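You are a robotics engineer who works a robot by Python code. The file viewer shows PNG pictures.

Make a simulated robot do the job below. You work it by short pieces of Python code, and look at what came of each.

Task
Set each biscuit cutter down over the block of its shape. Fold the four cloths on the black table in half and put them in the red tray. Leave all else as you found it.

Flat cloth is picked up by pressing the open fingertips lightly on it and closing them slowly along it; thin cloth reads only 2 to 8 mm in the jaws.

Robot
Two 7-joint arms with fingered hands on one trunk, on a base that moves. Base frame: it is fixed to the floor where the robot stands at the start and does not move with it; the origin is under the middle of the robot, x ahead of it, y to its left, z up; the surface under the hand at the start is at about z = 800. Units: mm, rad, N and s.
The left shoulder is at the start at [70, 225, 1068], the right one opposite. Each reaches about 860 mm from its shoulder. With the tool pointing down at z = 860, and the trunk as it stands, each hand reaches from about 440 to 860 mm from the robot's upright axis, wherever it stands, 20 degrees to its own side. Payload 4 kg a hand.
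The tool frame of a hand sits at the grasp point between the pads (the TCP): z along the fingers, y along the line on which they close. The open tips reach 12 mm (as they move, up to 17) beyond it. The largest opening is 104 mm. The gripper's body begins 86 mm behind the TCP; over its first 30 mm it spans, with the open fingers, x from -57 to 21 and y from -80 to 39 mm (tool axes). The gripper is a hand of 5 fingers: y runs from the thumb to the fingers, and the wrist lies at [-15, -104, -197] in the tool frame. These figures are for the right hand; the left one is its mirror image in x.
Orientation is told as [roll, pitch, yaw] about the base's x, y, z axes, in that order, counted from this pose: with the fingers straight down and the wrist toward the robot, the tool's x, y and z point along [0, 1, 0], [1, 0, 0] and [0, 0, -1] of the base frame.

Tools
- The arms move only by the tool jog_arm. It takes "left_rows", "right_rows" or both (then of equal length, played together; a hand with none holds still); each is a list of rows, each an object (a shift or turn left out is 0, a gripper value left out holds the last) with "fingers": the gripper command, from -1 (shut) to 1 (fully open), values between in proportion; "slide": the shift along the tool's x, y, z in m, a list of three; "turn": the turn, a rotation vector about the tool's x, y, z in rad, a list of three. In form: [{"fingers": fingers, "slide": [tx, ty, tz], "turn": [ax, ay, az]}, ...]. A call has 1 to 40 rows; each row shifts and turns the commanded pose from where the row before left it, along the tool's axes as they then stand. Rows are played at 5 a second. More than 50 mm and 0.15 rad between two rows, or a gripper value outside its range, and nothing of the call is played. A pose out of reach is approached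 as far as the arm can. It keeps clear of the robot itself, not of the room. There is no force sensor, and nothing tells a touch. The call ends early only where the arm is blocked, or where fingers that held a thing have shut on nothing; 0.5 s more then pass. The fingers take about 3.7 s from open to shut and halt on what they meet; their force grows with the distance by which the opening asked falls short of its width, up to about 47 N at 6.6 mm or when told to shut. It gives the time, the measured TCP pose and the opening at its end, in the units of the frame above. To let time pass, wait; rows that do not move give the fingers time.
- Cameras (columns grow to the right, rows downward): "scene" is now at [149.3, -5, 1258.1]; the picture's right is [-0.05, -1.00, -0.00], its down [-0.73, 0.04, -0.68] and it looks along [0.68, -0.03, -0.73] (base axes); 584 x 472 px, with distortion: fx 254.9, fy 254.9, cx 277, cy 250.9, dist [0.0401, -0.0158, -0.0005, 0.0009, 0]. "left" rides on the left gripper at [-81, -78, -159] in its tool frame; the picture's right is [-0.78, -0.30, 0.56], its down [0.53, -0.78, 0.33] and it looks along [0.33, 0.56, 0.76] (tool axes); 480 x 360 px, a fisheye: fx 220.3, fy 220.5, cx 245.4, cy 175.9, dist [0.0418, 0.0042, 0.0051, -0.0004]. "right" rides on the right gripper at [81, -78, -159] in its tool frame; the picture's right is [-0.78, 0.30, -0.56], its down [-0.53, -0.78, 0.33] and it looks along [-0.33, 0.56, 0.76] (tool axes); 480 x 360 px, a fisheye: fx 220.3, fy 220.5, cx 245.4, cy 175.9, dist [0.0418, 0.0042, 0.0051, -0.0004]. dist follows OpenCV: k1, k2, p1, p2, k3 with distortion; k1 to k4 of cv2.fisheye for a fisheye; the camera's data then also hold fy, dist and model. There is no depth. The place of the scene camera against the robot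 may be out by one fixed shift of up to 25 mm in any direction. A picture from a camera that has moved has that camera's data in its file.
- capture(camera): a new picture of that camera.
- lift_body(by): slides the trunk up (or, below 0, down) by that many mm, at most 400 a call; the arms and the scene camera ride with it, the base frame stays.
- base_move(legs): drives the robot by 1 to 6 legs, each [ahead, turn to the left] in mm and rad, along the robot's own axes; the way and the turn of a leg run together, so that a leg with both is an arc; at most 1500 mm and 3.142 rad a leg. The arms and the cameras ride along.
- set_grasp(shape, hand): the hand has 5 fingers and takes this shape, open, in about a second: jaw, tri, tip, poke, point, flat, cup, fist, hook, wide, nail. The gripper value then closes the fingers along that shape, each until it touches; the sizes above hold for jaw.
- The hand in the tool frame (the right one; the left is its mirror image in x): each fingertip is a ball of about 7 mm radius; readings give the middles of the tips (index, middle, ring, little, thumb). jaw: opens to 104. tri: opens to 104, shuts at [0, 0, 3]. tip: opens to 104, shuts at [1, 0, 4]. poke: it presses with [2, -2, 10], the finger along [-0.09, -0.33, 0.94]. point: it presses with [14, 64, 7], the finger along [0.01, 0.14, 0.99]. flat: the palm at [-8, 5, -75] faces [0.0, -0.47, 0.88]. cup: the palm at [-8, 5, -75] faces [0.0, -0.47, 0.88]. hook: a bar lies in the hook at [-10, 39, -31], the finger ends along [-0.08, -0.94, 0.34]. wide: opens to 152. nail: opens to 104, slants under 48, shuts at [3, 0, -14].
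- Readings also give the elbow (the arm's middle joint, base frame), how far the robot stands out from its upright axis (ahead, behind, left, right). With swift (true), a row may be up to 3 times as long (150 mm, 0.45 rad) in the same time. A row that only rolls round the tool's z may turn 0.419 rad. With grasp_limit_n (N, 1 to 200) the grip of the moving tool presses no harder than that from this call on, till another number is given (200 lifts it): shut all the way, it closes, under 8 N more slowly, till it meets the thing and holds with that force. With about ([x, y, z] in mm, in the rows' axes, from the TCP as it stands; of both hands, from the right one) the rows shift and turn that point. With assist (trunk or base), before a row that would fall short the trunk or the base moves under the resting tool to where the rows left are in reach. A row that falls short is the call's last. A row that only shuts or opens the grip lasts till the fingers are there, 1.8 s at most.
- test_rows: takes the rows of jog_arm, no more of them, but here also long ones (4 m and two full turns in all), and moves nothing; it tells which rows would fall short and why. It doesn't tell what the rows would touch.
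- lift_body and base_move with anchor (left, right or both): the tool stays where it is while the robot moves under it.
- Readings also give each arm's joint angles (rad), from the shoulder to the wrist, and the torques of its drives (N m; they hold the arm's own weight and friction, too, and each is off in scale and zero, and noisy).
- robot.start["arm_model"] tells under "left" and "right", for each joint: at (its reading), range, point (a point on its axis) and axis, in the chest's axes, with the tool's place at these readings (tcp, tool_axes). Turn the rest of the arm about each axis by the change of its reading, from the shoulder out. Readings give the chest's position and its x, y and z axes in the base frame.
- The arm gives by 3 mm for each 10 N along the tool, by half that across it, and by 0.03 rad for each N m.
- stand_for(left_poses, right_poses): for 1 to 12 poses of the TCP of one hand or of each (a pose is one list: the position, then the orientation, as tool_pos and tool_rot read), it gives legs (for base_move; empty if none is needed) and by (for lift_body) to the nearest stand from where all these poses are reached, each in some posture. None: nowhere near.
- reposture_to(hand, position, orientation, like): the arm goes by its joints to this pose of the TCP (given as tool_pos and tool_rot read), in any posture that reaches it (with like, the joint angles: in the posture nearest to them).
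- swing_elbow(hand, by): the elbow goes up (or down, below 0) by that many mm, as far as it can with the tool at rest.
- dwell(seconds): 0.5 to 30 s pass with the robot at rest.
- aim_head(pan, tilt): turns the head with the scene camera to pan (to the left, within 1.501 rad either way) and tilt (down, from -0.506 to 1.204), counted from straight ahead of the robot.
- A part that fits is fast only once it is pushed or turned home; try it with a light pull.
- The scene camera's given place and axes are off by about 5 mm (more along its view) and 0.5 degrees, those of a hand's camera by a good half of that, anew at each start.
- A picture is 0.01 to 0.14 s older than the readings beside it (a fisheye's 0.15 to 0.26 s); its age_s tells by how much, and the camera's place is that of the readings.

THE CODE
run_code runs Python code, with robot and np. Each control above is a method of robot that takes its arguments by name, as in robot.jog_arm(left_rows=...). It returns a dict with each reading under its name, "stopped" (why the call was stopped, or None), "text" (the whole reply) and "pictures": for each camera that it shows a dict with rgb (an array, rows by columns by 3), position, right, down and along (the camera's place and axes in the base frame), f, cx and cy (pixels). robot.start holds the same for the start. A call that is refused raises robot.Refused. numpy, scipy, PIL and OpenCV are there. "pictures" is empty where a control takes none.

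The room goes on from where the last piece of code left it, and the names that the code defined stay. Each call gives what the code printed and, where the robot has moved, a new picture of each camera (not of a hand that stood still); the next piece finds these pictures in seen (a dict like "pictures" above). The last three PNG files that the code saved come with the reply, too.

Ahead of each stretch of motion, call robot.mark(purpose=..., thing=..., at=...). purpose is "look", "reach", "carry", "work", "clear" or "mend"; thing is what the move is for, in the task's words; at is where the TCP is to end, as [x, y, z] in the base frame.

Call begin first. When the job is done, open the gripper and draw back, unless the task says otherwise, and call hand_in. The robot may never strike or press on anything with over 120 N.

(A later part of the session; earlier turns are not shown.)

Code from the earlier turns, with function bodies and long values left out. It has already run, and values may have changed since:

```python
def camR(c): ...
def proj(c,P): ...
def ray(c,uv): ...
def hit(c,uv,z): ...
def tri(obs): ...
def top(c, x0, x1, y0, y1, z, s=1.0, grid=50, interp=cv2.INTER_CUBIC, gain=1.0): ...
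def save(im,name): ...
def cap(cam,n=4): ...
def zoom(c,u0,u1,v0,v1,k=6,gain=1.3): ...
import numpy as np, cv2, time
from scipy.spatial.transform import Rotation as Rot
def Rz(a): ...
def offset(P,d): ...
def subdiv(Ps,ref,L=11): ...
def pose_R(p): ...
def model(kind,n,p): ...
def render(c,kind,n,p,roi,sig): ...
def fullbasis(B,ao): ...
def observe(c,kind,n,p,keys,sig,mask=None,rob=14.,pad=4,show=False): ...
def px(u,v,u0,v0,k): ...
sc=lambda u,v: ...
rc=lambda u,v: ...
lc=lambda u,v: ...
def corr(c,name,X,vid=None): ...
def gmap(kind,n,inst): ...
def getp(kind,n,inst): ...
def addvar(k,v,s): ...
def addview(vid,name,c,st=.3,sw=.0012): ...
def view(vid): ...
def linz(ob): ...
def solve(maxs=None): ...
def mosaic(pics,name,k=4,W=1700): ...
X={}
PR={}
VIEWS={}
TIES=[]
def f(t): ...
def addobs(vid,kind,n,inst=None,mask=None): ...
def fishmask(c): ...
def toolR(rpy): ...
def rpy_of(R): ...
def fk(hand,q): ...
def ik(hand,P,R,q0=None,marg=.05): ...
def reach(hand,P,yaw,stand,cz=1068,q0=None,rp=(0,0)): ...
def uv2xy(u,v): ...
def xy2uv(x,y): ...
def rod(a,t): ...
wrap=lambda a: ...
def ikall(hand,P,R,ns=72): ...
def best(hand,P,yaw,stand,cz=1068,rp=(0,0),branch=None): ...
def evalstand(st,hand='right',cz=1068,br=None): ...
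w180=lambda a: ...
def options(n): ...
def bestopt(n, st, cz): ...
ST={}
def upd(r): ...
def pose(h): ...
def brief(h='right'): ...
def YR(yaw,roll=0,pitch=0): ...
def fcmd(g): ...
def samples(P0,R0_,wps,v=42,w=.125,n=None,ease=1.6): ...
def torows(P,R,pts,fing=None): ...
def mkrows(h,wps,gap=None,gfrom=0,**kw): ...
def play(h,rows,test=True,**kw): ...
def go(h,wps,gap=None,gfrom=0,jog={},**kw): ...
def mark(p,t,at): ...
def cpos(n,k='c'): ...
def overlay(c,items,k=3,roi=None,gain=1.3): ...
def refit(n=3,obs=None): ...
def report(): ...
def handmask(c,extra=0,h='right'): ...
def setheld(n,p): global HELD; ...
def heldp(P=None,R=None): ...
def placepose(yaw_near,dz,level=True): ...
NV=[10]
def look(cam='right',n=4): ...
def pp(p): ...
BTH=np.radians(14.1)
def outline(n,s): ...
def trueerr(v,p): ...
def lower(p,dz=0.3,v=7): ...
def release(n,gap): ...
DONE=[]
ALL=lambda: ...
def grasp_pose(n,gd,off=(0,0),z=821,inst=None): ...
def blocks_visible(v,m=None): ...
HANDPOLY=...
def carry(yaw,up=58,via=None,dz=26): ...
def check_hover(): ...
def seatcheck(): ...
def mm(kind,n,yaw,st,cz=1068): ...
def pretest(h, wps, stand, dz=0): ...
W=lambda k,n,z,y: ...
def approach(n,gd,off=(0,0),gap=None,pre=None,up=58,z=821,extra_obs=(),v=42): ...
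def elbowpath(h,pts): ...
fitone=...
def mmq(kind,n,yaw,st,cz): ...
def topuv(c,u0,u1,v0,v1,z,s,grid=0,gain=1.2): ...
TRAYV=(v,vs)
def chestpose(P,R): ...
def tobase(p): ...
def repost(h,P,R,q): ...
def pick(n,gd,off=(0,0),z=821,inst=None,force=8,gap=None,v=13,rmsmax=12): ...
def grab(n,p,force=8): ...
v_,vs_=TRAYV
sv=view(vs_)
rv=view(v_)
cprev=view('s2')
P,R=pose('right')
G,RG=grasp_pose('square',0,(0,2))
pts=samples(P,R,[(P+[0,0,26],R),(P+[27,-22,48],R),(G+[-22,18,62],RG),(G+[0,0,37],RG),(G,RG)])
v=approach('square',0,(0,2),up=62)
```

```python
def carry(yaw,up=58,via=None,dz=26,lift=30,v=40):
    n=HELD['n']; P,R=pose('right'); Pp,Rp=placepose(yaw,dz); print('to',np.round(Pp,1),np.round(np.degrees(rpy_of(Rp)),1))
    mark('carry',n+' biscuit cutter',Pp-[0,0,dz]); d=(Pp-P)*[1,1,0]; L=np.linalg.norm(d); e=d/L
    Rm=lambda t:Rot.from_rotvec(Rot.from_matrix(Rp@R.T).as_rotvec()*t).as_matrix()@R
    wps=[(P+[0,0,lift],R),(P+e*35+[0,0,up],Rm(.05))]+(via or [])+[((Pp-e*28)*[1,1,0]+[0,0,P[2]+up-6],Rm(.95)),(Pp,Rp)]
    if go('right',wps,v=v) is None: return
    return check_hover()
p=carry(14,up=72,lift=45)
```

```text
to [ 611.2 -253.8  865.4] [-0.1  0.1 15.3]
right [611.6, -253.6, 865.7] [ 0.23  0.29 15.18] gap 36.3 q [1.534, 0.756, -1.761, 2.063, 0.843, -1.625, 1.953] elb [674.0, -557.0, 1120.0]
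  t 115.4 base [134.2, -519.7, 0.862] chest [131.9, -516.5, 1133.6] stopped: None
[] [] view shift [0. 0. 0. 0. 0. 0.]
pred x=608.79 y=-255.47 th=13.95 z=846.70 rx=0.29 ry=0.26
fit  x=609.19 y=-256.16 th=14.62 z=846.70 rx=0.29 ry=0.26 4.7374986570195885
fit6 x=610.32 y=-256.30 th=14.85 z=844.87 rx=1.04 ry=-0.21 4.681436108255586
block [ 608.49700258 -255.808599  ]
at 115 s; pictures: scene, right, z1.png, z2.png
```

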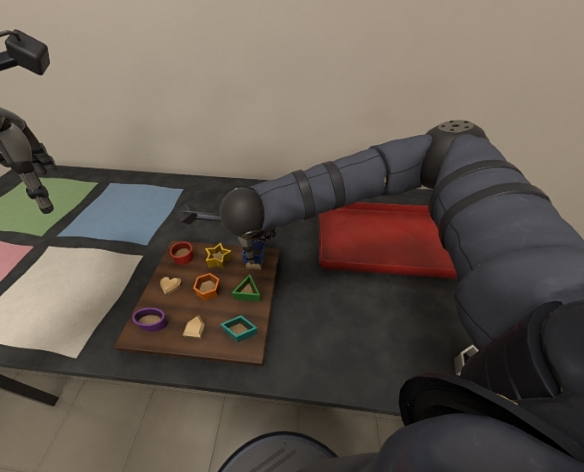

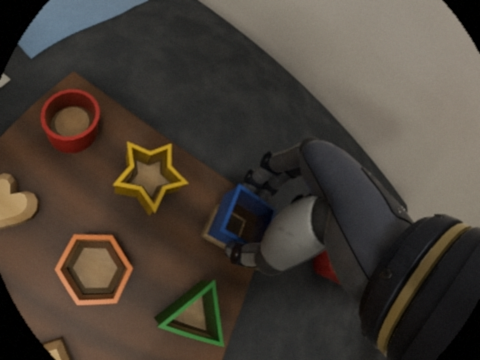

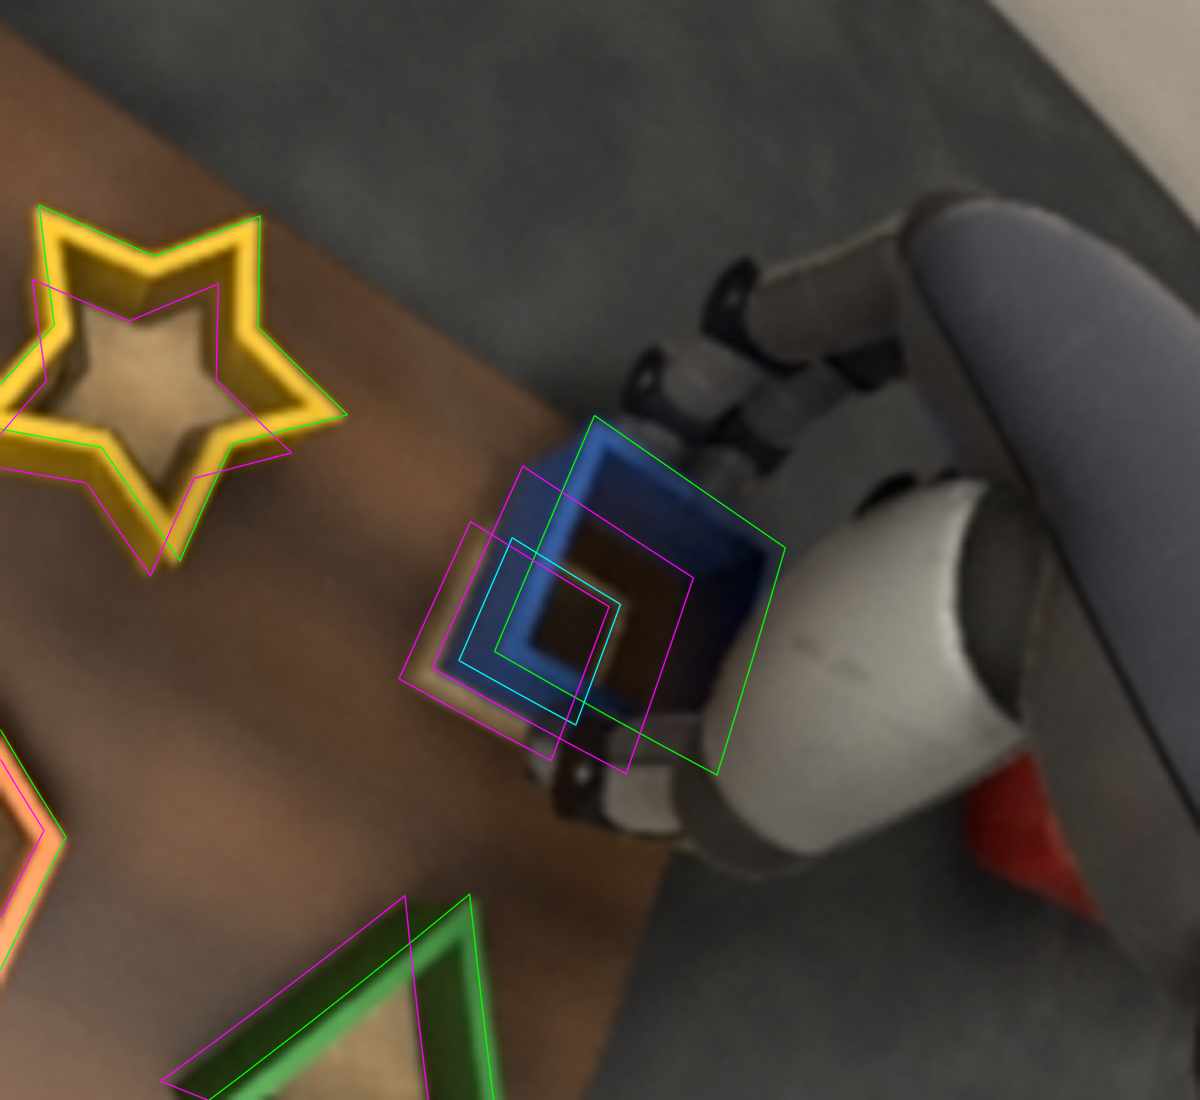

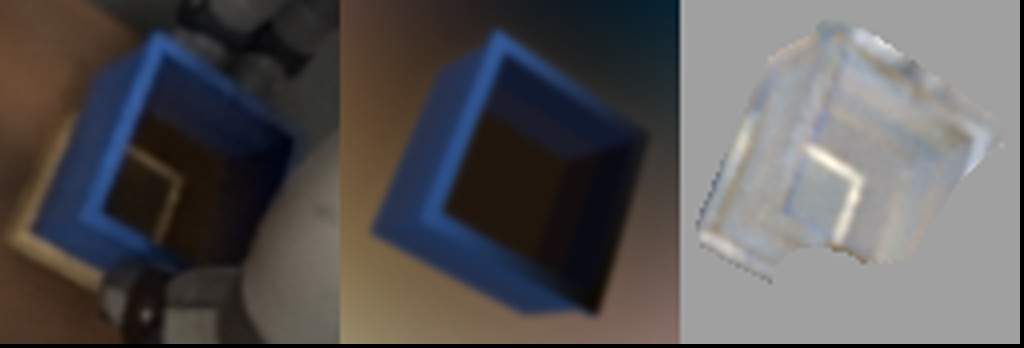

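```python
p0=heldp(); q=dict(p)
for k in ('x','y','th'): q[k]=(p[k]+p0[k])/2
lower(q); v=seatcheck()
def simpath(h,wps,stand=None,q0=None,P0=None):
    q=np.array(q0 if q0 is not None else ST[h+'_joint angles']); out=[]
    x,y,hd,cz=stand; Rb=Rz(np.radians(hd)); cp=np.array([x,y,cz]); P,R=P0 or pose(h)
    for p_,r_ in samples(P,R,wps,v=30,w=.1):
        q,e=ik(h,Rb.T@(p_-cp),Rb.T@r_,q); el=Rb@fk(h,q)[2][3]+cp; out.append([*xy2uv(*el[:2]),el[2],e,*q])
    return np.array(out)
cp=ST['chest position']
for hd,cz in [(49.3,1133),(49.3,1230),(35,1133),(25,1133),(15,1133)]:
    st=(cp[0],cp[1],hd)
    print(hd,cz,'house',mm('c','house',93,st,cz),mm('b','house',104,st,cz),'heart',mm('c','heart',146,st,cz),mm('b','heart',64,st,cz),'|',mm('c','heart',46,st,cz),mm('b','heart',-36,st,cz))
    o=simpath('right',[W('b','square',890,15),W('c','house',890,93),W('c','house',821,93),W('c','house',890,93),W('b','house',890,104),W('b','house',840,104),W('b','house',890,104),W('c','heart',890,146),W('c','heart',821,146),W('c','heart',890,146),W('b','heart',890,64),W('b','heart',840,64)],(cp[0],cp[1],hd,cz))
    print('   maxerr',o[:,3].max().round(1),'lowest elbow',o[o[:,2].argmin(),:3].round(),'q range',o[:,4:].min(0).round(1),o[:,4:].max(0).round(1))
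```

```text
shift [ -0.49   0.   -26.  ] turn -0.18
right [611.7, -253.5, 840.6] [-0.23 -0.29 15.18] gap 36.3 q [1.484, 0.74, -1.787, 2.04, 0.78, -1.609, 1.976] elb [672.0, -553.0, 1107.0]
  t 116.7 base [134.3, -519.7, 0.862] chest [131.7, -516.6, 1133.6] stopped: None
pred x=609.12 y=-255.46 th=13.95 z=821.58 rx=-0.01 ry=-0.42
fit  x=609.24 y=-256.09 th=14.25 z=821.58 rx=-0.01 ry=-0.42 5.085492430035877 block [ 608.49700258 -255.808599  ]
49.3 1133 house  0.25/323  0.30/332 heart  0.52/455  0.68/429 |  0.35/371  0.23/566
   maxerr 197.4 lowest elbow [ 238. -899.  894.] q range [-1.1  0.7 -2.5  1.7  0.8 -1.7 -2.7] [2.7 2.5 0.8 2.5 2.8 0.5 2. ]
49.3 1230 house  0.35/369  0.40/372 heart  0.39/489  0.77/460 |  0.47/411  0.22/590
   maxerr 25.8 lowest elbow [ 513. -687. 1163.] q range [ 1.   0.3 -2.5  1.6  0.3 -1.7 -2.4] [ 1.9  2.5 -1.8  2.5  2.2 -0.2  2.1]
35 1133 house  0.22/313  0.51/388 heart  0.45/457  0.48/484 |  0.37/353 -0.11/618
   maxerr 31.1 lowest elbow [  48. -981.  959.] q range [ 1.5 -0.  -2.5  1.6  0.8 -2.  -2.1] [ 2.5  2.5 -1.7  2.5  2.  -0.3  1.8]
25 1133 house  0.24/320  0.56/425 heart  0.37/470  0.26/520 |  0.37/355 -1.00/651
   maxerr 9.3 lowest elbow [   55. -1063.  1093.] q range [ 1.5 -0.2 -2.3  1.4  0.8 -1.7 -2.1] [ 2.   2.  -1.7  2.5  2.2 -0.5  1.7]
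15 1133 house  0.31/339  0.36/460 heart  0.42/492  0.04/554 |  0.42/368 -1.00/681
   maxerr 2.8 lowest elbow [ 364. -619. 1044.] q range [ 1.3 -0.4 -2.   1.2  0.8 -1.7 -2.1] [ 1.8  1.7 -1.6  2.4  2.2 -0.7  1.6]
at 117 s; pictures: scene, right, z1.png
```

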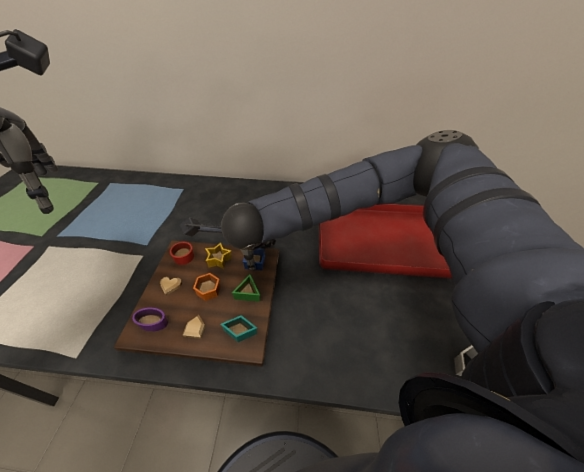

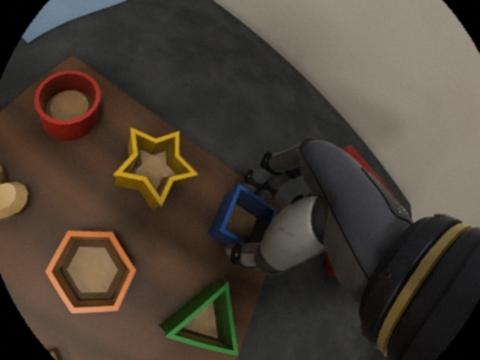

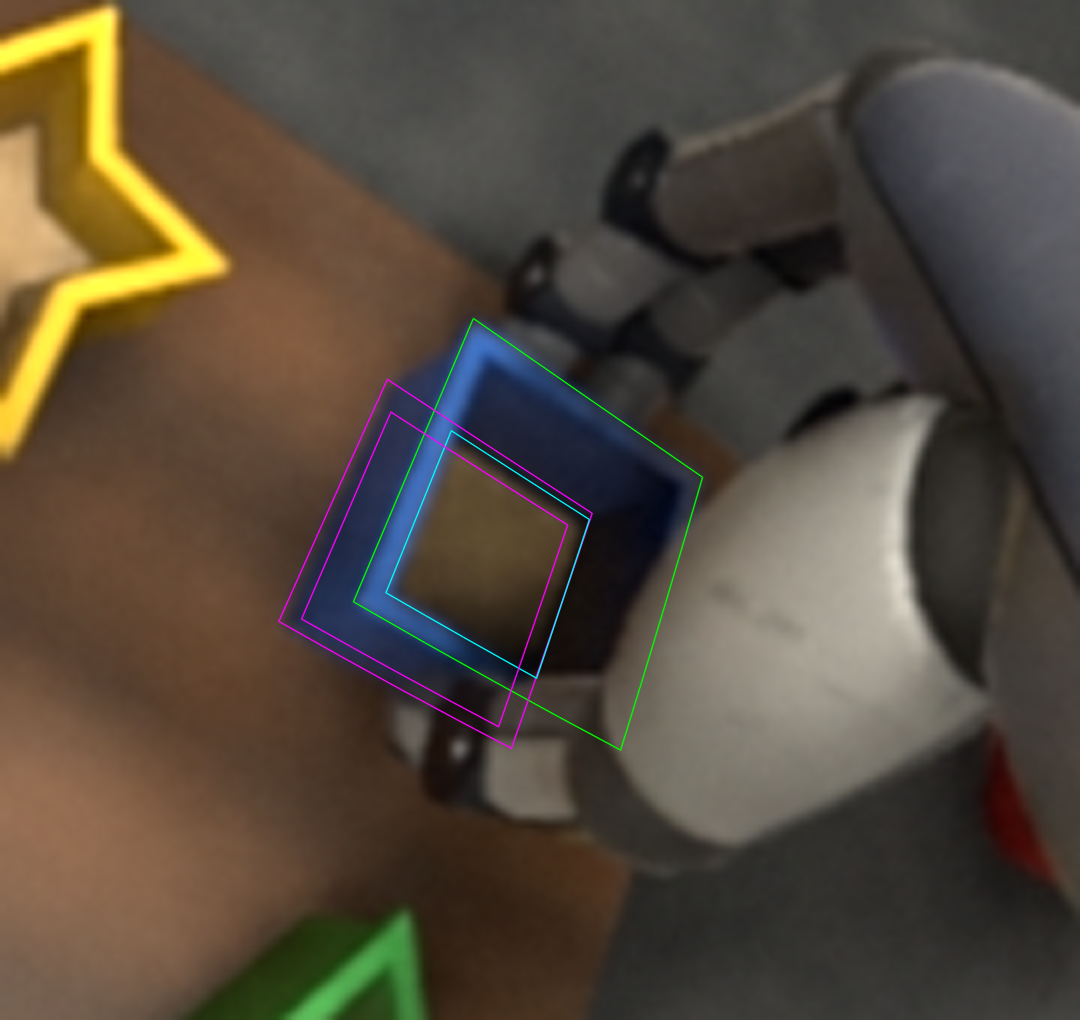

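```python
release('square',60)
V=lambda u,v,z,y:([*uv2xy(u,v),z],YR(y))
route=[W('b','square',890,15),V(520,-620,890,55),W('c','house',885,93),W('c','house',821,93),W('c','house',885,93),V(480,-600,890,98),W('b','house',885,104),W('b','house',840,104),W('b','house',885,104),V(500,-620,890,125),W('c','heart',885,146),W('c','heart',821,146),W('c','heart',890,146),V(520,-600,895,105),W('b','heart',885,64),W('b','heart',840,64)]
for hd,cz in [(49.3,1133),(49.3,1230),(35,1133),(28,1133),(22,1133),(22,1190),(18,1133)]:
    o=simpath('right',route,(cp[0],cp[1],hd,cz))
    print(hd,cz,'maxerr',o[:,3].max().round(1),'lowest elbow',o[o[:,2].argmin(),:3].round(),'q range',o[:,4:].min(0).round(1),o[:,4:].max(0).round(1),'max step',np.abs(np.diff(o[:,4:],axis=0)).max().round(2))
    try: pretest('right',route,(cp[0],cp[1],hd),cz-1133)
    except robot.Refused as e: print(e)
```

```text
gap 62.0 [[9.3, 36.8, 5.5], [-8.1, 36.6, 3.5], [-25.4, -6.1, -57.9], [-37.8, -7.8, -63.3], [0.0, -38.7, 3.1]] None
49.3 1133 maxerr 197.4 lowest elbow [ 519. -700. 1113.] q range [-1.1  0.7 -1.9  1.7  0.8 -1.7 -2.7] [1.6 2.5 0.8 2.4 2.8 0.5 2. ] max step 0.57
['right hand would fall short: row 7, 8, 9, 11, 13, 15, 16 (row 7: joint 1, 2 at its end (1 is at the shoulder); short by 17.0 mm and 0.0 rad; another posture of the arm reaches the last pose; with assist the robot looks for a place from which the rows are in reach)', 'right fingertips at the last pose, as now bent (base frame): [[485.0, -65.0, 834.0], [502.0, -73.0, 835.0], [497.0, -119.0, 898.0], [507.0, -126.0, 903.0], [461.0, -136.0, 837.0]]']
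49.3 1230 maxerr 0.4 lowest elbow [ 473. -600. 1077.] q range [ 0.8  0.4 -2.3  1.6  0.5 -1.5 -2.5] [ 1.5  2.5 -1.5  2.3  2.3 -0.1  2.1] max step 0.54
['every row is in reach', 'right fingertips at the last pose, as now bent (base frame): [[485.0, -65.0, 737.0], [502.0, -73.0, 738.0], [497.0, -119.0, 801.0], [507.0, -126.0, 806.0], [461.0, -137.0, 740.0]]']
35 1133 maxerr 0.3 lowest elbow [   51. -1033.  1104.] q range [ 1.5  0.1 -2.   1.6  0.8 -1.8 -2.2] [ 1.7  2.3 -1.7  2.3  2.2 -0.7  1.8] max step 0.23
['every row is in reach', 'right fingertips at the last pose, as now bent (base frame): [[363.0, 9.0, 834.0], [381.0, 5.0, 835.0], [388.0, -40.0, 897.0], [399.0, -45.0, 902.0], [357.0, -67.0, 837.0]]']
28 1133 maxerr 0.3 lowest elbow [ 454. -715. 1105.] q range [ 1.5 -0.1 -2.   1.4  0.8 -1.7 -2.1] [ 1.7  2.1 -1.7  2.3  2.2 -0.7  1.8] max step 0.22
['every row is in reach', 'right fingertips at the last pose, as now bent (base frame): [[298.0, 33.0, 834.0], [316.0, 32.0, 835.0], [328.0, -13.0, 897.0], [340.0, -16.0, 902.0], [300.0, -42.0, 836.0]]']
22 1133 maxerr 0.3 lowest elbow [ 431. -716. 1103.] q range [ 1.4 -0.3 -2.   1.3  0.8 -1.7 -2.1] [ 1.7  1.9 -1.7  2.3  2.2 -0.6  1.7] max step 0.21
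['every row is in reach', 'right fingertips at the last pose, as now bent (base frame): [[239.0, 47.0, 834.0], [257.0, 48.0, 835.0], [274.0, 5.0, 897.0], [286.0, 4.0, 902.0], [250.0, -27.0, 836.0]]']
22 1190 maxerr 0.4 lowest elbow [ 426. -711. 1128.] q range [ 1.4 -0.3 -2.3  1.2  0.7 -1.6 -2.2] [ 1.8  1.9 -1.8  2.2  2.2 -0.4  1.8] max step 0.27
['every row is in reach', 'right fingertips at the last pose, as now bent (base frame): [[239.0, 47.0, 777.0], [257.0, 48.0, 778.0], [274.0, 5.0, 840.0], [286.0, 3.0, 845.0], [250.0, -28.0, 779.0]]']
18 1133 maxerr 0.4 lowest elbow [ 415. -717. 1101.] q range [ 1.4 -0.4 -1.9  1.2  0.8 -1.7 -2.1] [ 1.7  1.8 -1.6  2.2  2.2 -0.6  1.7] max step 0.2
['every row is in reach', 'right fingertips at the last pose, as now bent (base frame): [[200.0, 54.0, 834.0], [218.0, 55.0, 835.0], [238.0, 14.0, 897.0], [250.0, 13.0, 902.0], [216.0, -20.0, 836.0]]']
at 118 s; pictures: scene, right
```

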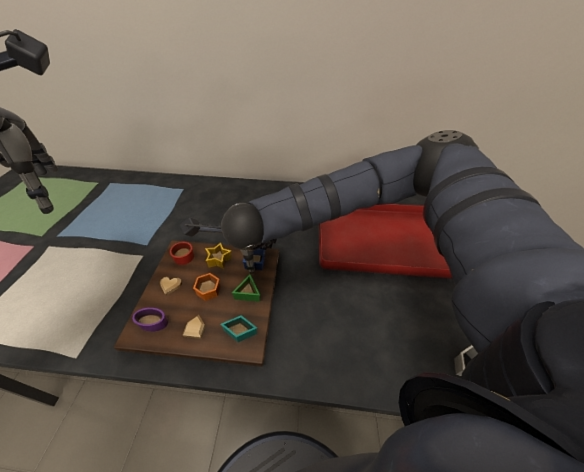

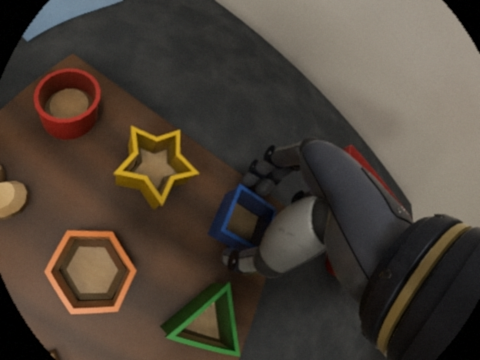

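```python
P,R=pose('right'); go('right',[(P+[0,0,48],R)],v=24)
G,RG=grasp_pose('house',90,(8,2)); mark('reach','house biscuit cutter',G)
r=upd(robot.base_move(legs=[[0,float(np.radians(25)-ST['robot x, y, heading'][2])]])); brief()
v=approach('house',90,(8,2),up=62,pre=[V(490,-730,888,45)])
```

```text
right [611.7, -253.3, 888.1] [-0.23 -0.29 15.18] gap 62.0 q [1.559, 0.756, -1.733, 2.073, 0.873, -1.663, 1.934] elb [674.0, -557.0, 1132.0]
  t 119.5 base [134.3, -519.7, 0.862] chest [131.7, -516.4, 1137.6] stopped: None
right [677.2, -479.8, 888.7] [-0.23 -0.17 -9.63] gap 62.0 q [1.559, 0.759, -1.73, 2.077, 0.874, -1.665, 1.934] elb [606.0, -782.0, 1131.0]
  t 121.3 base [133.0, -515.2, 0.424] chest [131.6, -516.0, 1137.6] stopped: None
right [526.5, -724.5, 857.5] [-0.17 -0.11 92.19] gap 62.0 q [1.642, 1.991, -1.913, 2.295, 1.932, -1.004, -1.077] elb [309.0, -1022.0, 1116.0]
  t 124.9 base [133.0, -515.2, 0.424] chest [132.1, -516.5, 1131.1] stopped: None
house [ 534.4074283  -726.17692328] -> [ 533.78843762 -726.06979127] 1.9020813284091826 [np.float64(5.4)]
at 125 s; pictures: scene, right, left, z1.png, z2.png
```

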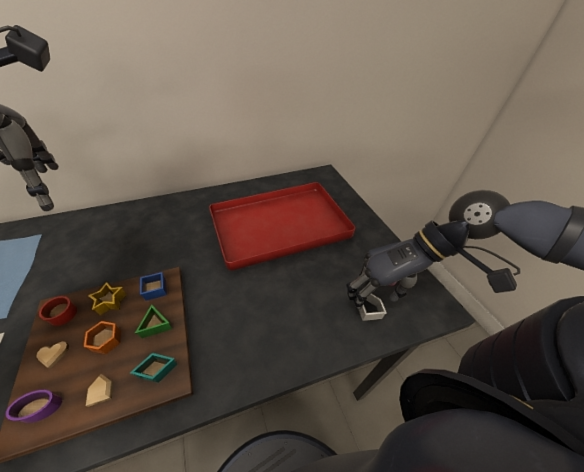

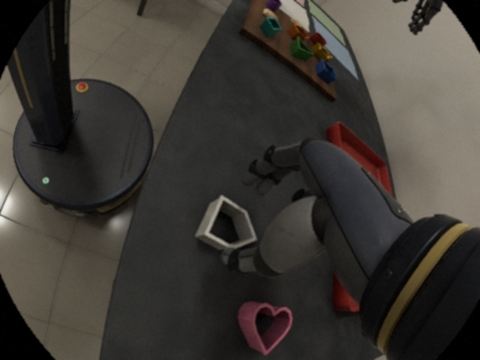

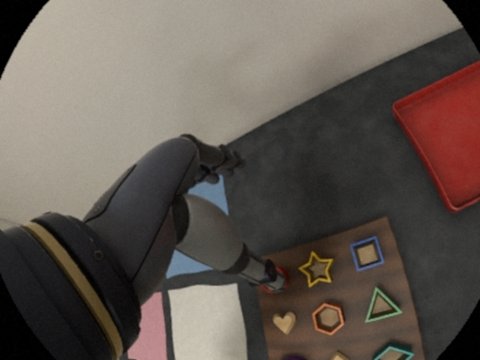

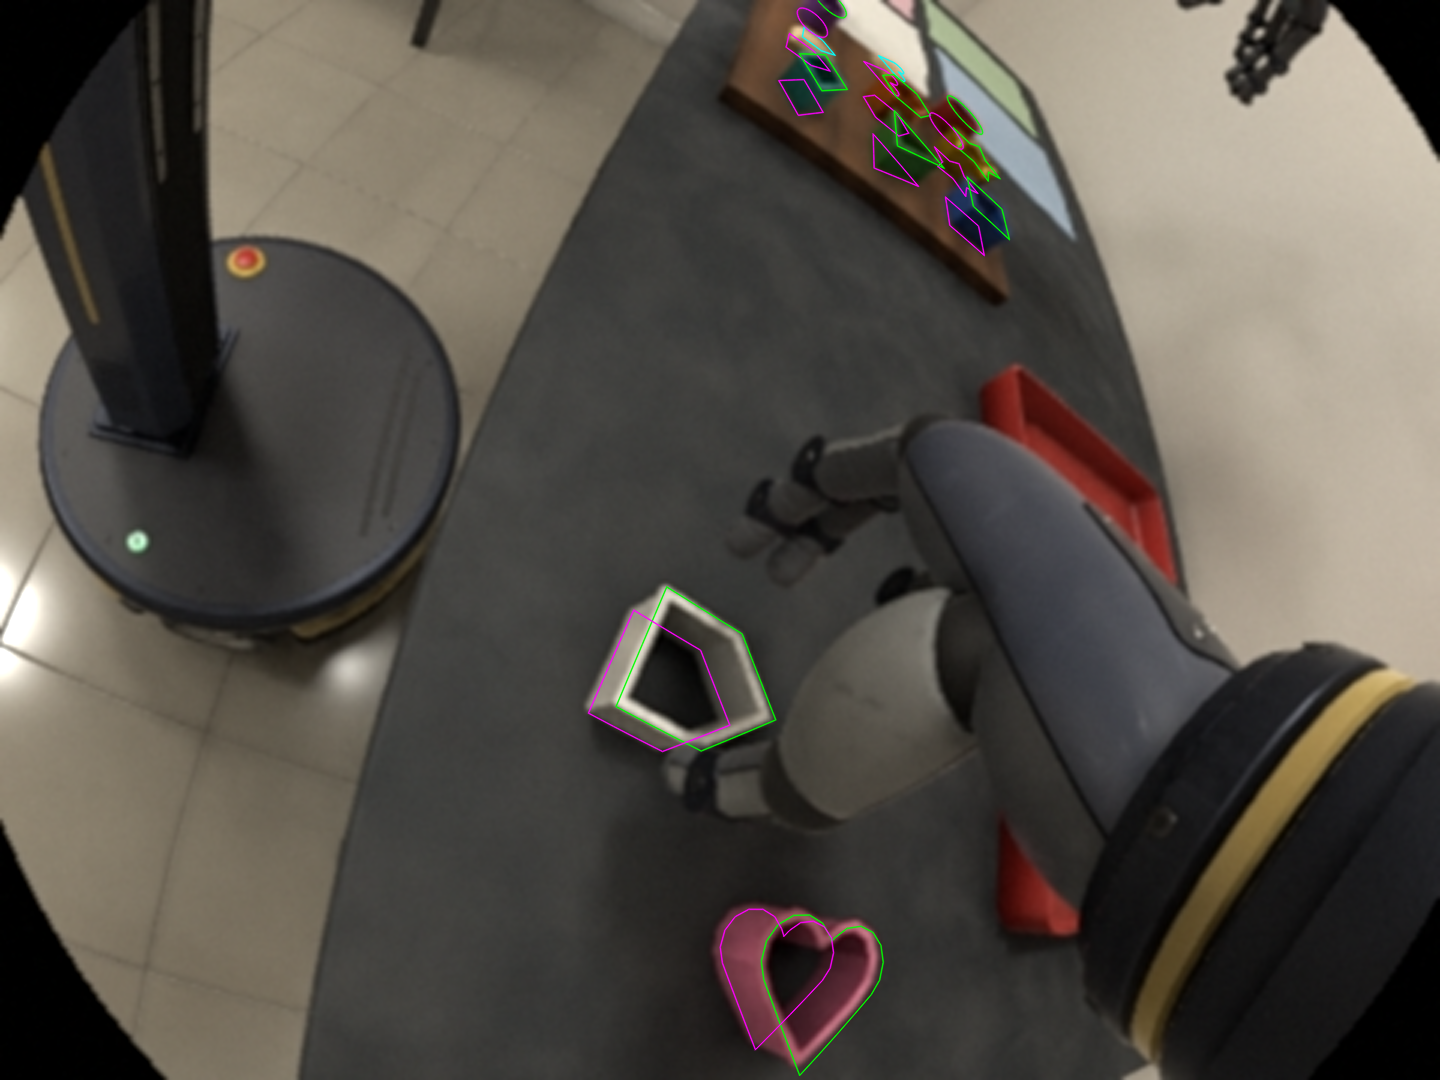

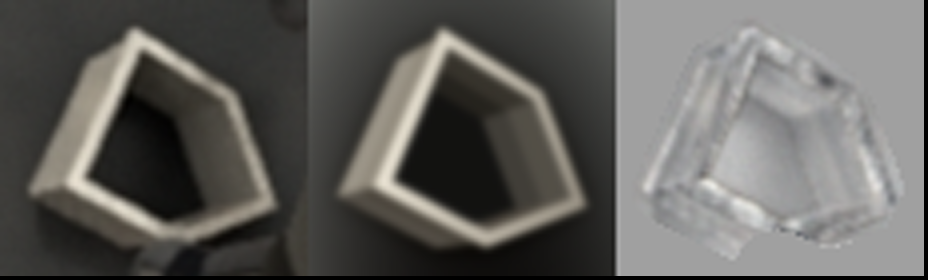

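```python
o=addobs(v,'c','heart'); refit(6,[o]); print(cpos('heart'),np.degrees(X['c_heart.th']),o['rms'])
pick('house',90,(8,2))
```

```text
[ 619.01680699 -805.69903509] 96.88914714598117 5.301193334913741
right [525.3, -724.0, 821.3] [-0.23  0.   92.07] gap 62.0 q [1.6, 1.948, -2.018, 2.26, 1.892, -0.881, -1.127] elb [322.0, -1021.0, 1120.0]
  t 126.9 base [133.0, -515.2, 0.424] chest [131.8, -516.6, 1131.1] stopped: None
before closing x=533.88 y=-726.33 th=1.45 z=802.19 rx=0.00 ry=0.00 4.542164929740956
right [525.5, -724.1, 821.2] [-0.23  0.   92.19] gap 36.3 q [1.6, 1.948, -2.018, 2.258, 1.892, -0.881, -1.129] elb [323.0, -1021.0, 1119.0]
  t 128.8 base [133.0, -515.2, 0.424] chest [131.9, -516.7, 1131.1] stopped: None
[[9.0, 22.6, 3.7], [-9.4, 22.2, 4.5], [-24.6, -7.1, -59.7], [-36.0, -8.4, -65.9], [0.4, -29.5, 3.0]]
flat x=534.63 y=-726.98 th=0.97 z=802.19 rx=0.00 ry=0.00 5.571843039580877
free x=532.93 y=-728.27 th=0.80 z=803.55 rx=-0.74 ry=1.81 4.520782287160664
in hand t [-8.93 -3.22 19.04] rot [ -0.     0.23 -91.22]
at 129 s; pictures: scene, right, z1.png, z2.png
```

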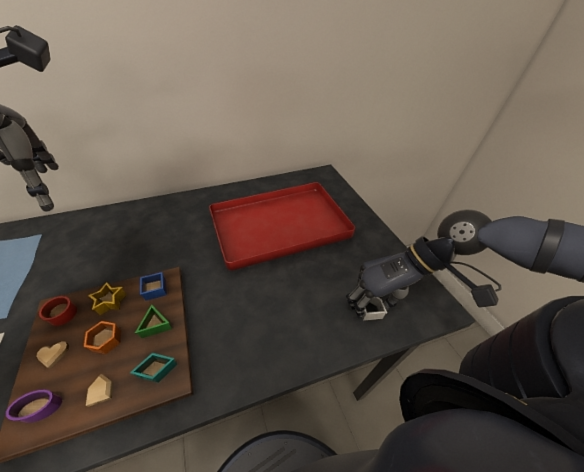

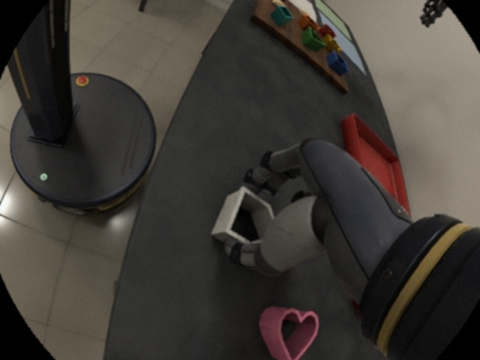

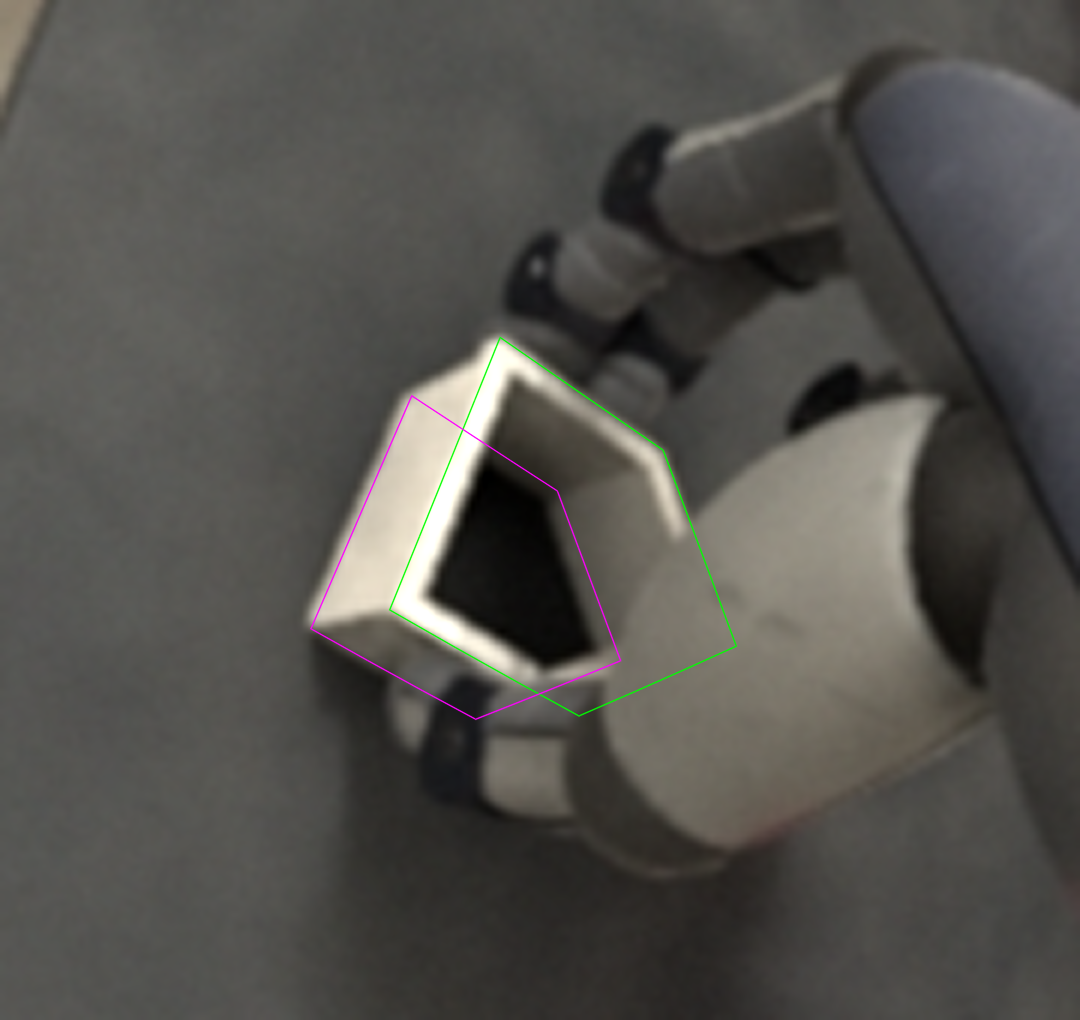

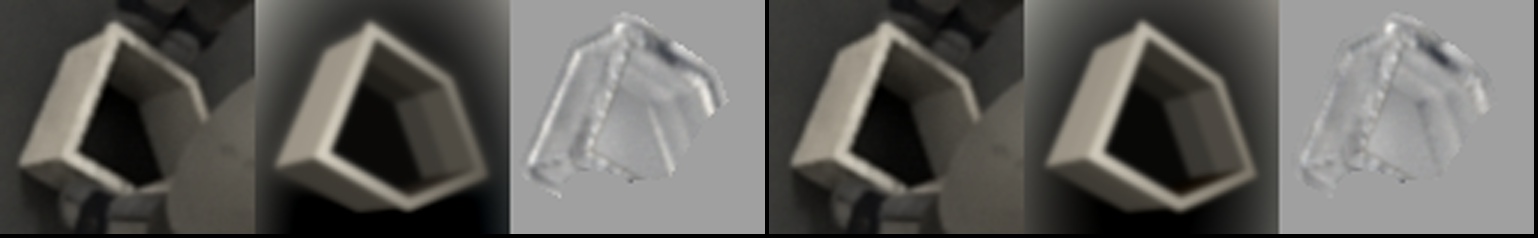

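```python
def carry(yaw,up=58,via=None,dz=26,lift=30,v=40):
    n=HELD['n']; P,R=pose('right'); Pp,Rp=placepose(yaw,dz); print('to',np.round(Pp,1),np.round(np.degrees(rpy_of(Rp)),1))
    mark('carry',n+' biscuit cutter',Pp-[0,0,dz]); un=lambda d:d*[1,1,0]/np.linalg.norm(d[:2])
    e0=un((np.array(via[0][0]) if via else Pp)-P); e1=un(Pp-(np.array(via[-1][0]) if via else P))
    Rm=lambda t:Rot.from_rotvec(Rot.from_matrix(Rp@R.T).as_rotvec()*t).as_matrix()@R
    wps=[(P+[0,0,lift],R),(P+e0*35+[0,0,up],Rm(.05))]+(via or [])+[((Pp-e1*24)*[1,1,0]+[0,0,P[2]+up-6],Rm(.95)),(Pp,Rp)]
    if go('right',wps,v=v) is None: return
    return check_hover()
p=carry(104,up=70,via=[V(430,-590,893,98)])
v=f'r{NV[0]}'; a=zoom(view(HELD['v']),190,290,175,265,8,1.2); b=overlay(view(v),[],8,(190,290,175,265),1.2); save(np.hstack([a,b]),'z3')
```

```text
to [ 402.7 -211.6  865.4] [ -0.2   0.  105.3]
right [405.2, -210.8, 865.0] [  0.23   0.   104.79] gap 36.1 q [1.578, 0.113, -1.78, 1.834, 1.248, -0.764, 0.463] elb [596.0, -573.0, 1126.0]
  t 132.7 base [133.0, -515.2, 0.424] chest [132.0, -516.5, 1127.4] stopped: None
[] [] view shift [0. 0. 0. 0. 0. 0.]
pred x=414.59 y=-211.65 th=13.58 z=845.92 rx=-0.12 ry=0.44
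fit  x=414.76 y=-211.94 th=13.40 z=845.92 rx=-0.12 ry=0.44 7.156324481666704
fit6 x=412.69 y=-215.24 th=12.33 z=848.37 rx=-2.40 ry=2.64 7.387166706090235
block [ 412.28411091 -212.37445661]
at 133 s; pictures: scene, right, z1.png, z2.png, z3.png
```

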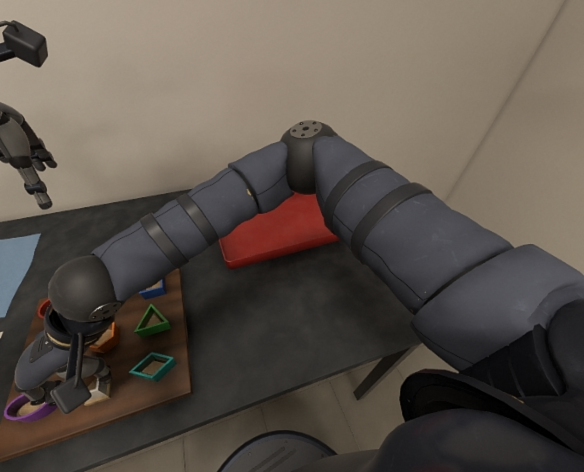

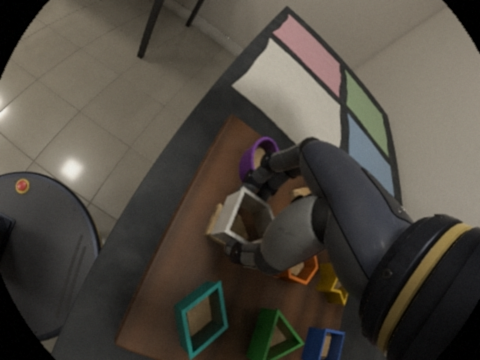

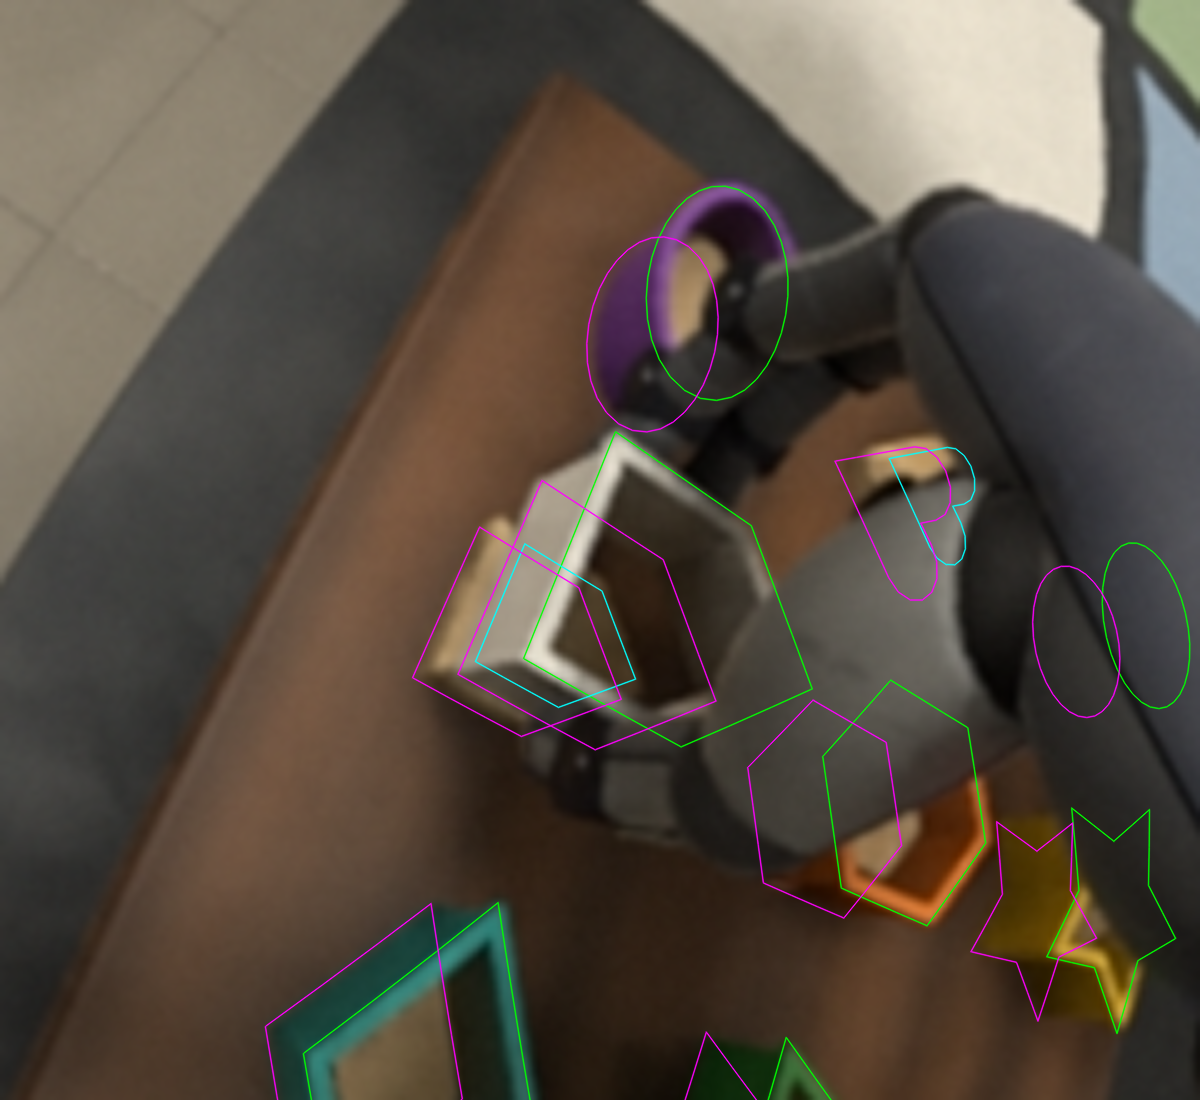

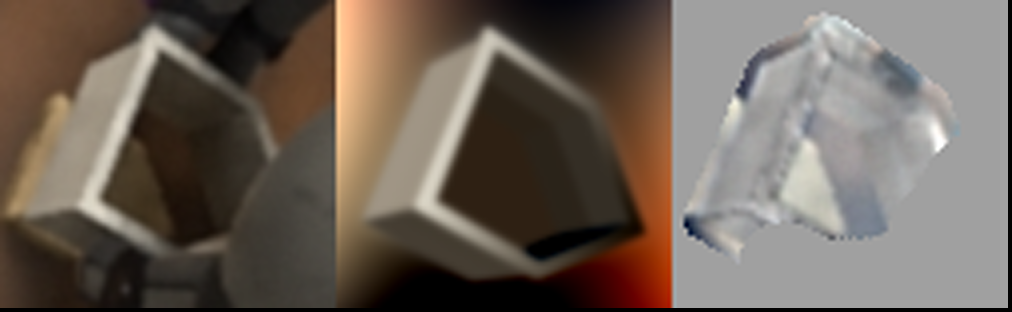

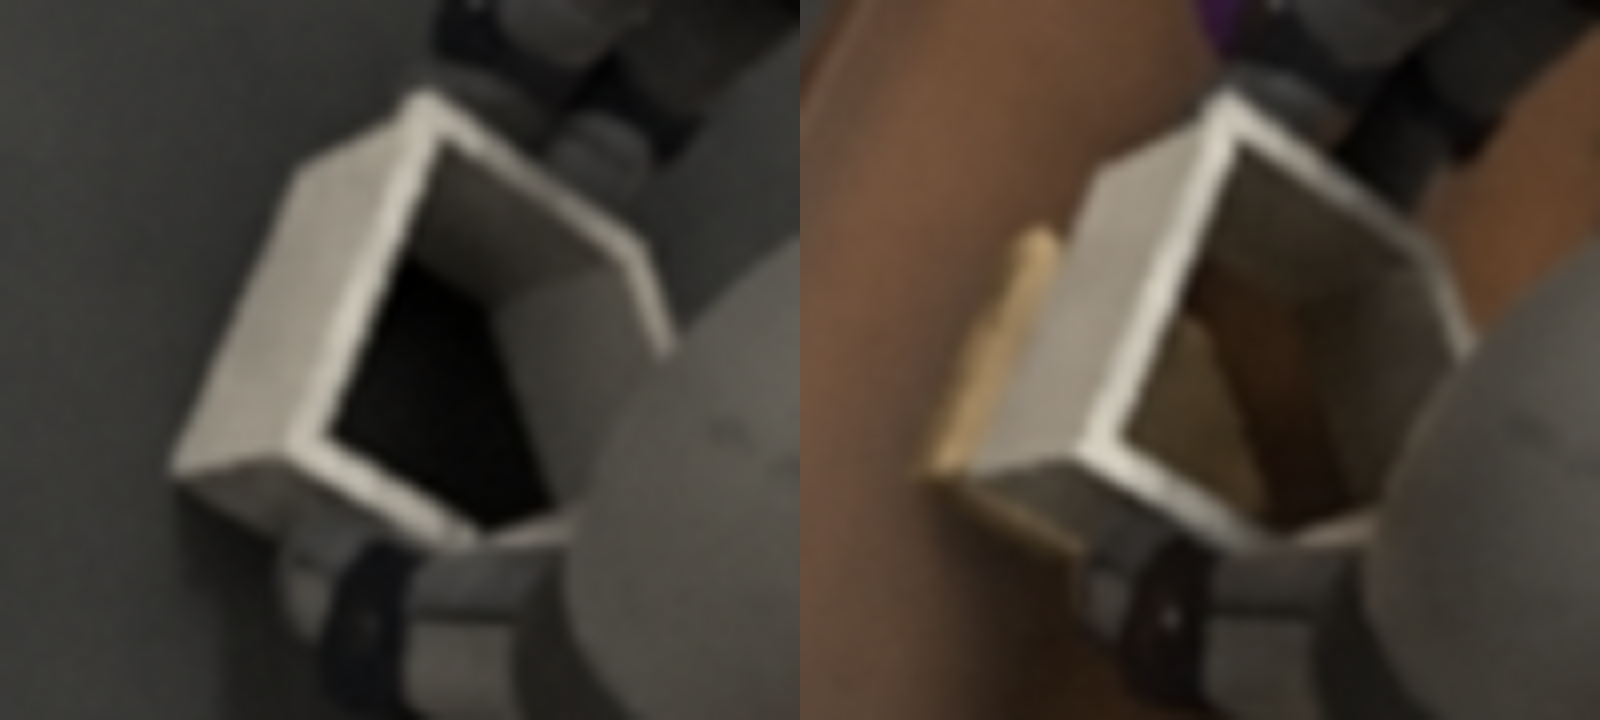

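```python
def seatmask(vid,n):
    c=view(vid); m=np.ones(c['rgb'].shape[:2],np.uint8); W_,_,_=model('b',n,getp('b',n,'b_'+n)); U=proj(c,W_)
    Wc,_,_=model('c',n,getp('c',n,'s_'+n)); hole=np.zeros_like(m); cv2.fillPoly(hole,[np.round(proj(c,Wc[2])*16).astype(np.int32)],1,8,4)
    b=np.zeros_like(m)
    for k in (1,2): cv2.fillPoly(b,[np.round(U[k]*16).astype(np.int32)],1,8,4)
    b=cv2.dilate(b,np.ones((5,5),np.uint8)); hole=cv2.erode(hole,np.ones((2,2),np.uint8)); m[(b>0)&(hole>0)]=0
    if vid[0]=='r':
        hp=np.zeros_like(m); cv2.fillPoly(hp,[HANDPOLY.astype(np.int32)],1); m[cv2.dilate(hp,np.ones((5,5),np.uint8))>0]=0
    return m.astype(float)
for n in DONE:
    for k in ('x','y'):
        if (f's_{n}.{k}',f'b_{n}.{k}',.5) not in TIES: TIES.append((f's_{n}.{k}',f'b_{n}.{k}',.5))
PR['s_circle.th']=(BTH,1e-4)
def seated_visible(vid):
    c=view(vid); out=[]
    for n in DONE:
        W_,_,_=model('c',n,getp('c',n,'s_'+n)); U=proj(c,W_).reshape(-1,2)
        if U.min()<2 or U[:,0].max()>478 or U[:,1].max()>358 or np.hypot(*(U-[245,176]).T).max()>245 or np.ptp(U,axis=0).max()<35: continue
        if np.mean([cv2.pointPolygonTest(HANDPOLY,tuple(map(float,u)),False)>0 for u in U[::5]])>.15: continue
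        out.append(n)
    return out
rv=[k for k in VIEWS if k[0]=='r' and int(k[1:])>10]
print(rv[-12:])
cur=f'r{NV[0]}'
sq=[k for k in rv if np.linalg.norm(VIEWS[k][1]['position'][:2]-cpos('square','b'))<135 and int(k[1:])>45]
obs=[]
for k in sq+[cur]:
    vis=[n for n in seated_visible(k) if not(n=='square' and k!=cur)]; print(k,vis)
    obs+=[addobs(k,'c',n,'s_'+n,mask=seatmask(k,n)) for n in vis]
for i in range(3): PR[f'{cur}.t{i}']=(0,.8)
refit(5,obs); refit(1); refit(2,obs); report()
print({w:np.round([X[f'{w}.t{i}'] for i in range(3)]+[X[f'{w}.w{i}']*1000 for i in range(3)],2) for w in sq+[cur]})
p,os_,sd=fitone([(cur,handmask(view(cur)))],'c','house',heldp(),('x','y','th')); print(pp(p),cpos('house','b'))
save(overlay(view(cur),[('c','house',p)]+[a for a in ALL() if a[1]!='house' or a[0]=='b'],5,(140,380,120,360)),'z1'); mosaic([o['pic'] for o in obs],'z2',2)
```

```text
['r46', 'r47', 'r48', 'r49', 'r50', 'r51', 'r52', 'r53', 'r54', 'r55', 'r56', 'r57']
r46 []
r52 ['hexagon', 'star', 'triangle', 'circle']
r53 ['hexagon', 'star', 'triangle', 'circle']
r57 []
{'zt': (802.23, 1.48), 'zb': (820.35, 1.48), 'bh': (14.39, 0.08), 'ch': (6.15, 0.04), 'k': (0.74, 0.0), 'H': (27.04, 0.07), 'gap': (0.83, 0.03), 'wall': (2.31, 0.04), 'lip': (1.2, 0.03), 'lh': (2.05, 0.21)}
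right [-1.89 -0.77 -2.05] [0.85 0.55 1.13] [-0.0022 -0.0033 -0.0002]
left [-1.66  1.    3.28] [1.24 1.06 1.3 ] [-0.001   0.0022 -0.003 ]
scene [-0.5   9.79  2.17] [0.73 1.29 1.25] [0.0065 0.0058 0.0026]
circle {'r': 22.0} | b_circle 565.0 -81.5 13.5 ±0.3 0.2 0.0 | c_circle 828.2 -99.8 -0.0 ±0.3 0.2 0.0 | s_circle 564.8 -81.1 14.1 ±0.3 0.3 0.0
oval {'a': 15.0, 'b': 26.8} | b_oval 390.2 -125.2 14.1 ±0.3 0.3 0.3 | c_oval 756.4 -324.4 11.2 ±0.3 0.3 0.3 | s_oval 390.2 -125.2 14.1 ±0.6 0.6 5.7
square {'r': 18.8} | b_square 608.5 -255.9 14.2 ±0.2 0.2 0.2 | c_square 1033.9 -652.5 -28.5 ±0.4 0.5 0.7 | s_square 608.5 -255.9 14.1 ±0.5 0.5 5.7
triangle {'r': 27.1} | b_triangle 520.8 -278.1 14.0 ±0.2 0.2 0.2 | c_triangle 804.4 -214.3 -40.0 ±0.3 0.2 0.3 | s_triangle 521.0 -278.8 14.9 ±0.3 0.3 0.5
hexagon {'r': 23.9} | b_hexagon 499.5 -190.7 14.1 ±0.3 0.3 0.3 | c_hexagon 602.0 -449.4 21.9 ±0.3 0.3 0.4 | s_hexagon 498.9 -191.1 15.1 ±0.3 0.3 0.5
star {'r': 26.2, 'ri': 14.4} | b_star 586.5 -168.7 13.9 ±0.3 0.3 0.3 | c_star 501.3 -572.3 20.3 ±0.3 0.3 0.4 | s_star 585.9 -168.5 13.9 ±0.3 0.3 0.5
diamond {'a': 17.4, 'b': 27.7} | b_diamond 434.0 -300.2 14.2 ±0.3 0.3 0.3 | c_diamond 774.4 0.7 65.8 ±0.3 0.3 0.3 | s_diamond 434.1 -300.2 14.1 ±0.6 0.6 5.7
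house {'w': 18.0, 'lo': 21.5, 'sh': 5.1, 'hi': 24.3} | b_house 412.4 -212.3 13.9 ±0.3 0.3 0.2 | c_house 534.0 -726.1 1.7 ±0.3 0.4 0.4
heart {'r': 11.3, 'cx': 8.7, 'cy': 13.3, 'tip': 25.9, 'xn': 9.5} | b_heart 477.6 -103.3 14.6 ±0.3 0.3 0.2 | c_heart 618.8 -805.8 97.1 ±0.5 0.5 0.6
{'r46': array([0., 0., 0., 0., 0., 0.]), 'r52': array([ 0.21,  0.14, -0.81,  0.3 , -0.22, -0.62]), 'r53': array([ 0.22,  0.04,  0.77,  0.28, -1.05,  0.16]), 'r57': array([0., 0., 0., 0., 0., 0.])}
x=414.74 y=-211.98 th=13.36 z=845.92 rx=-0.12 ry=0.44 [ 412.42627085 -212.34365038]
at 133 s; pictures: z1.png, z2.png
```

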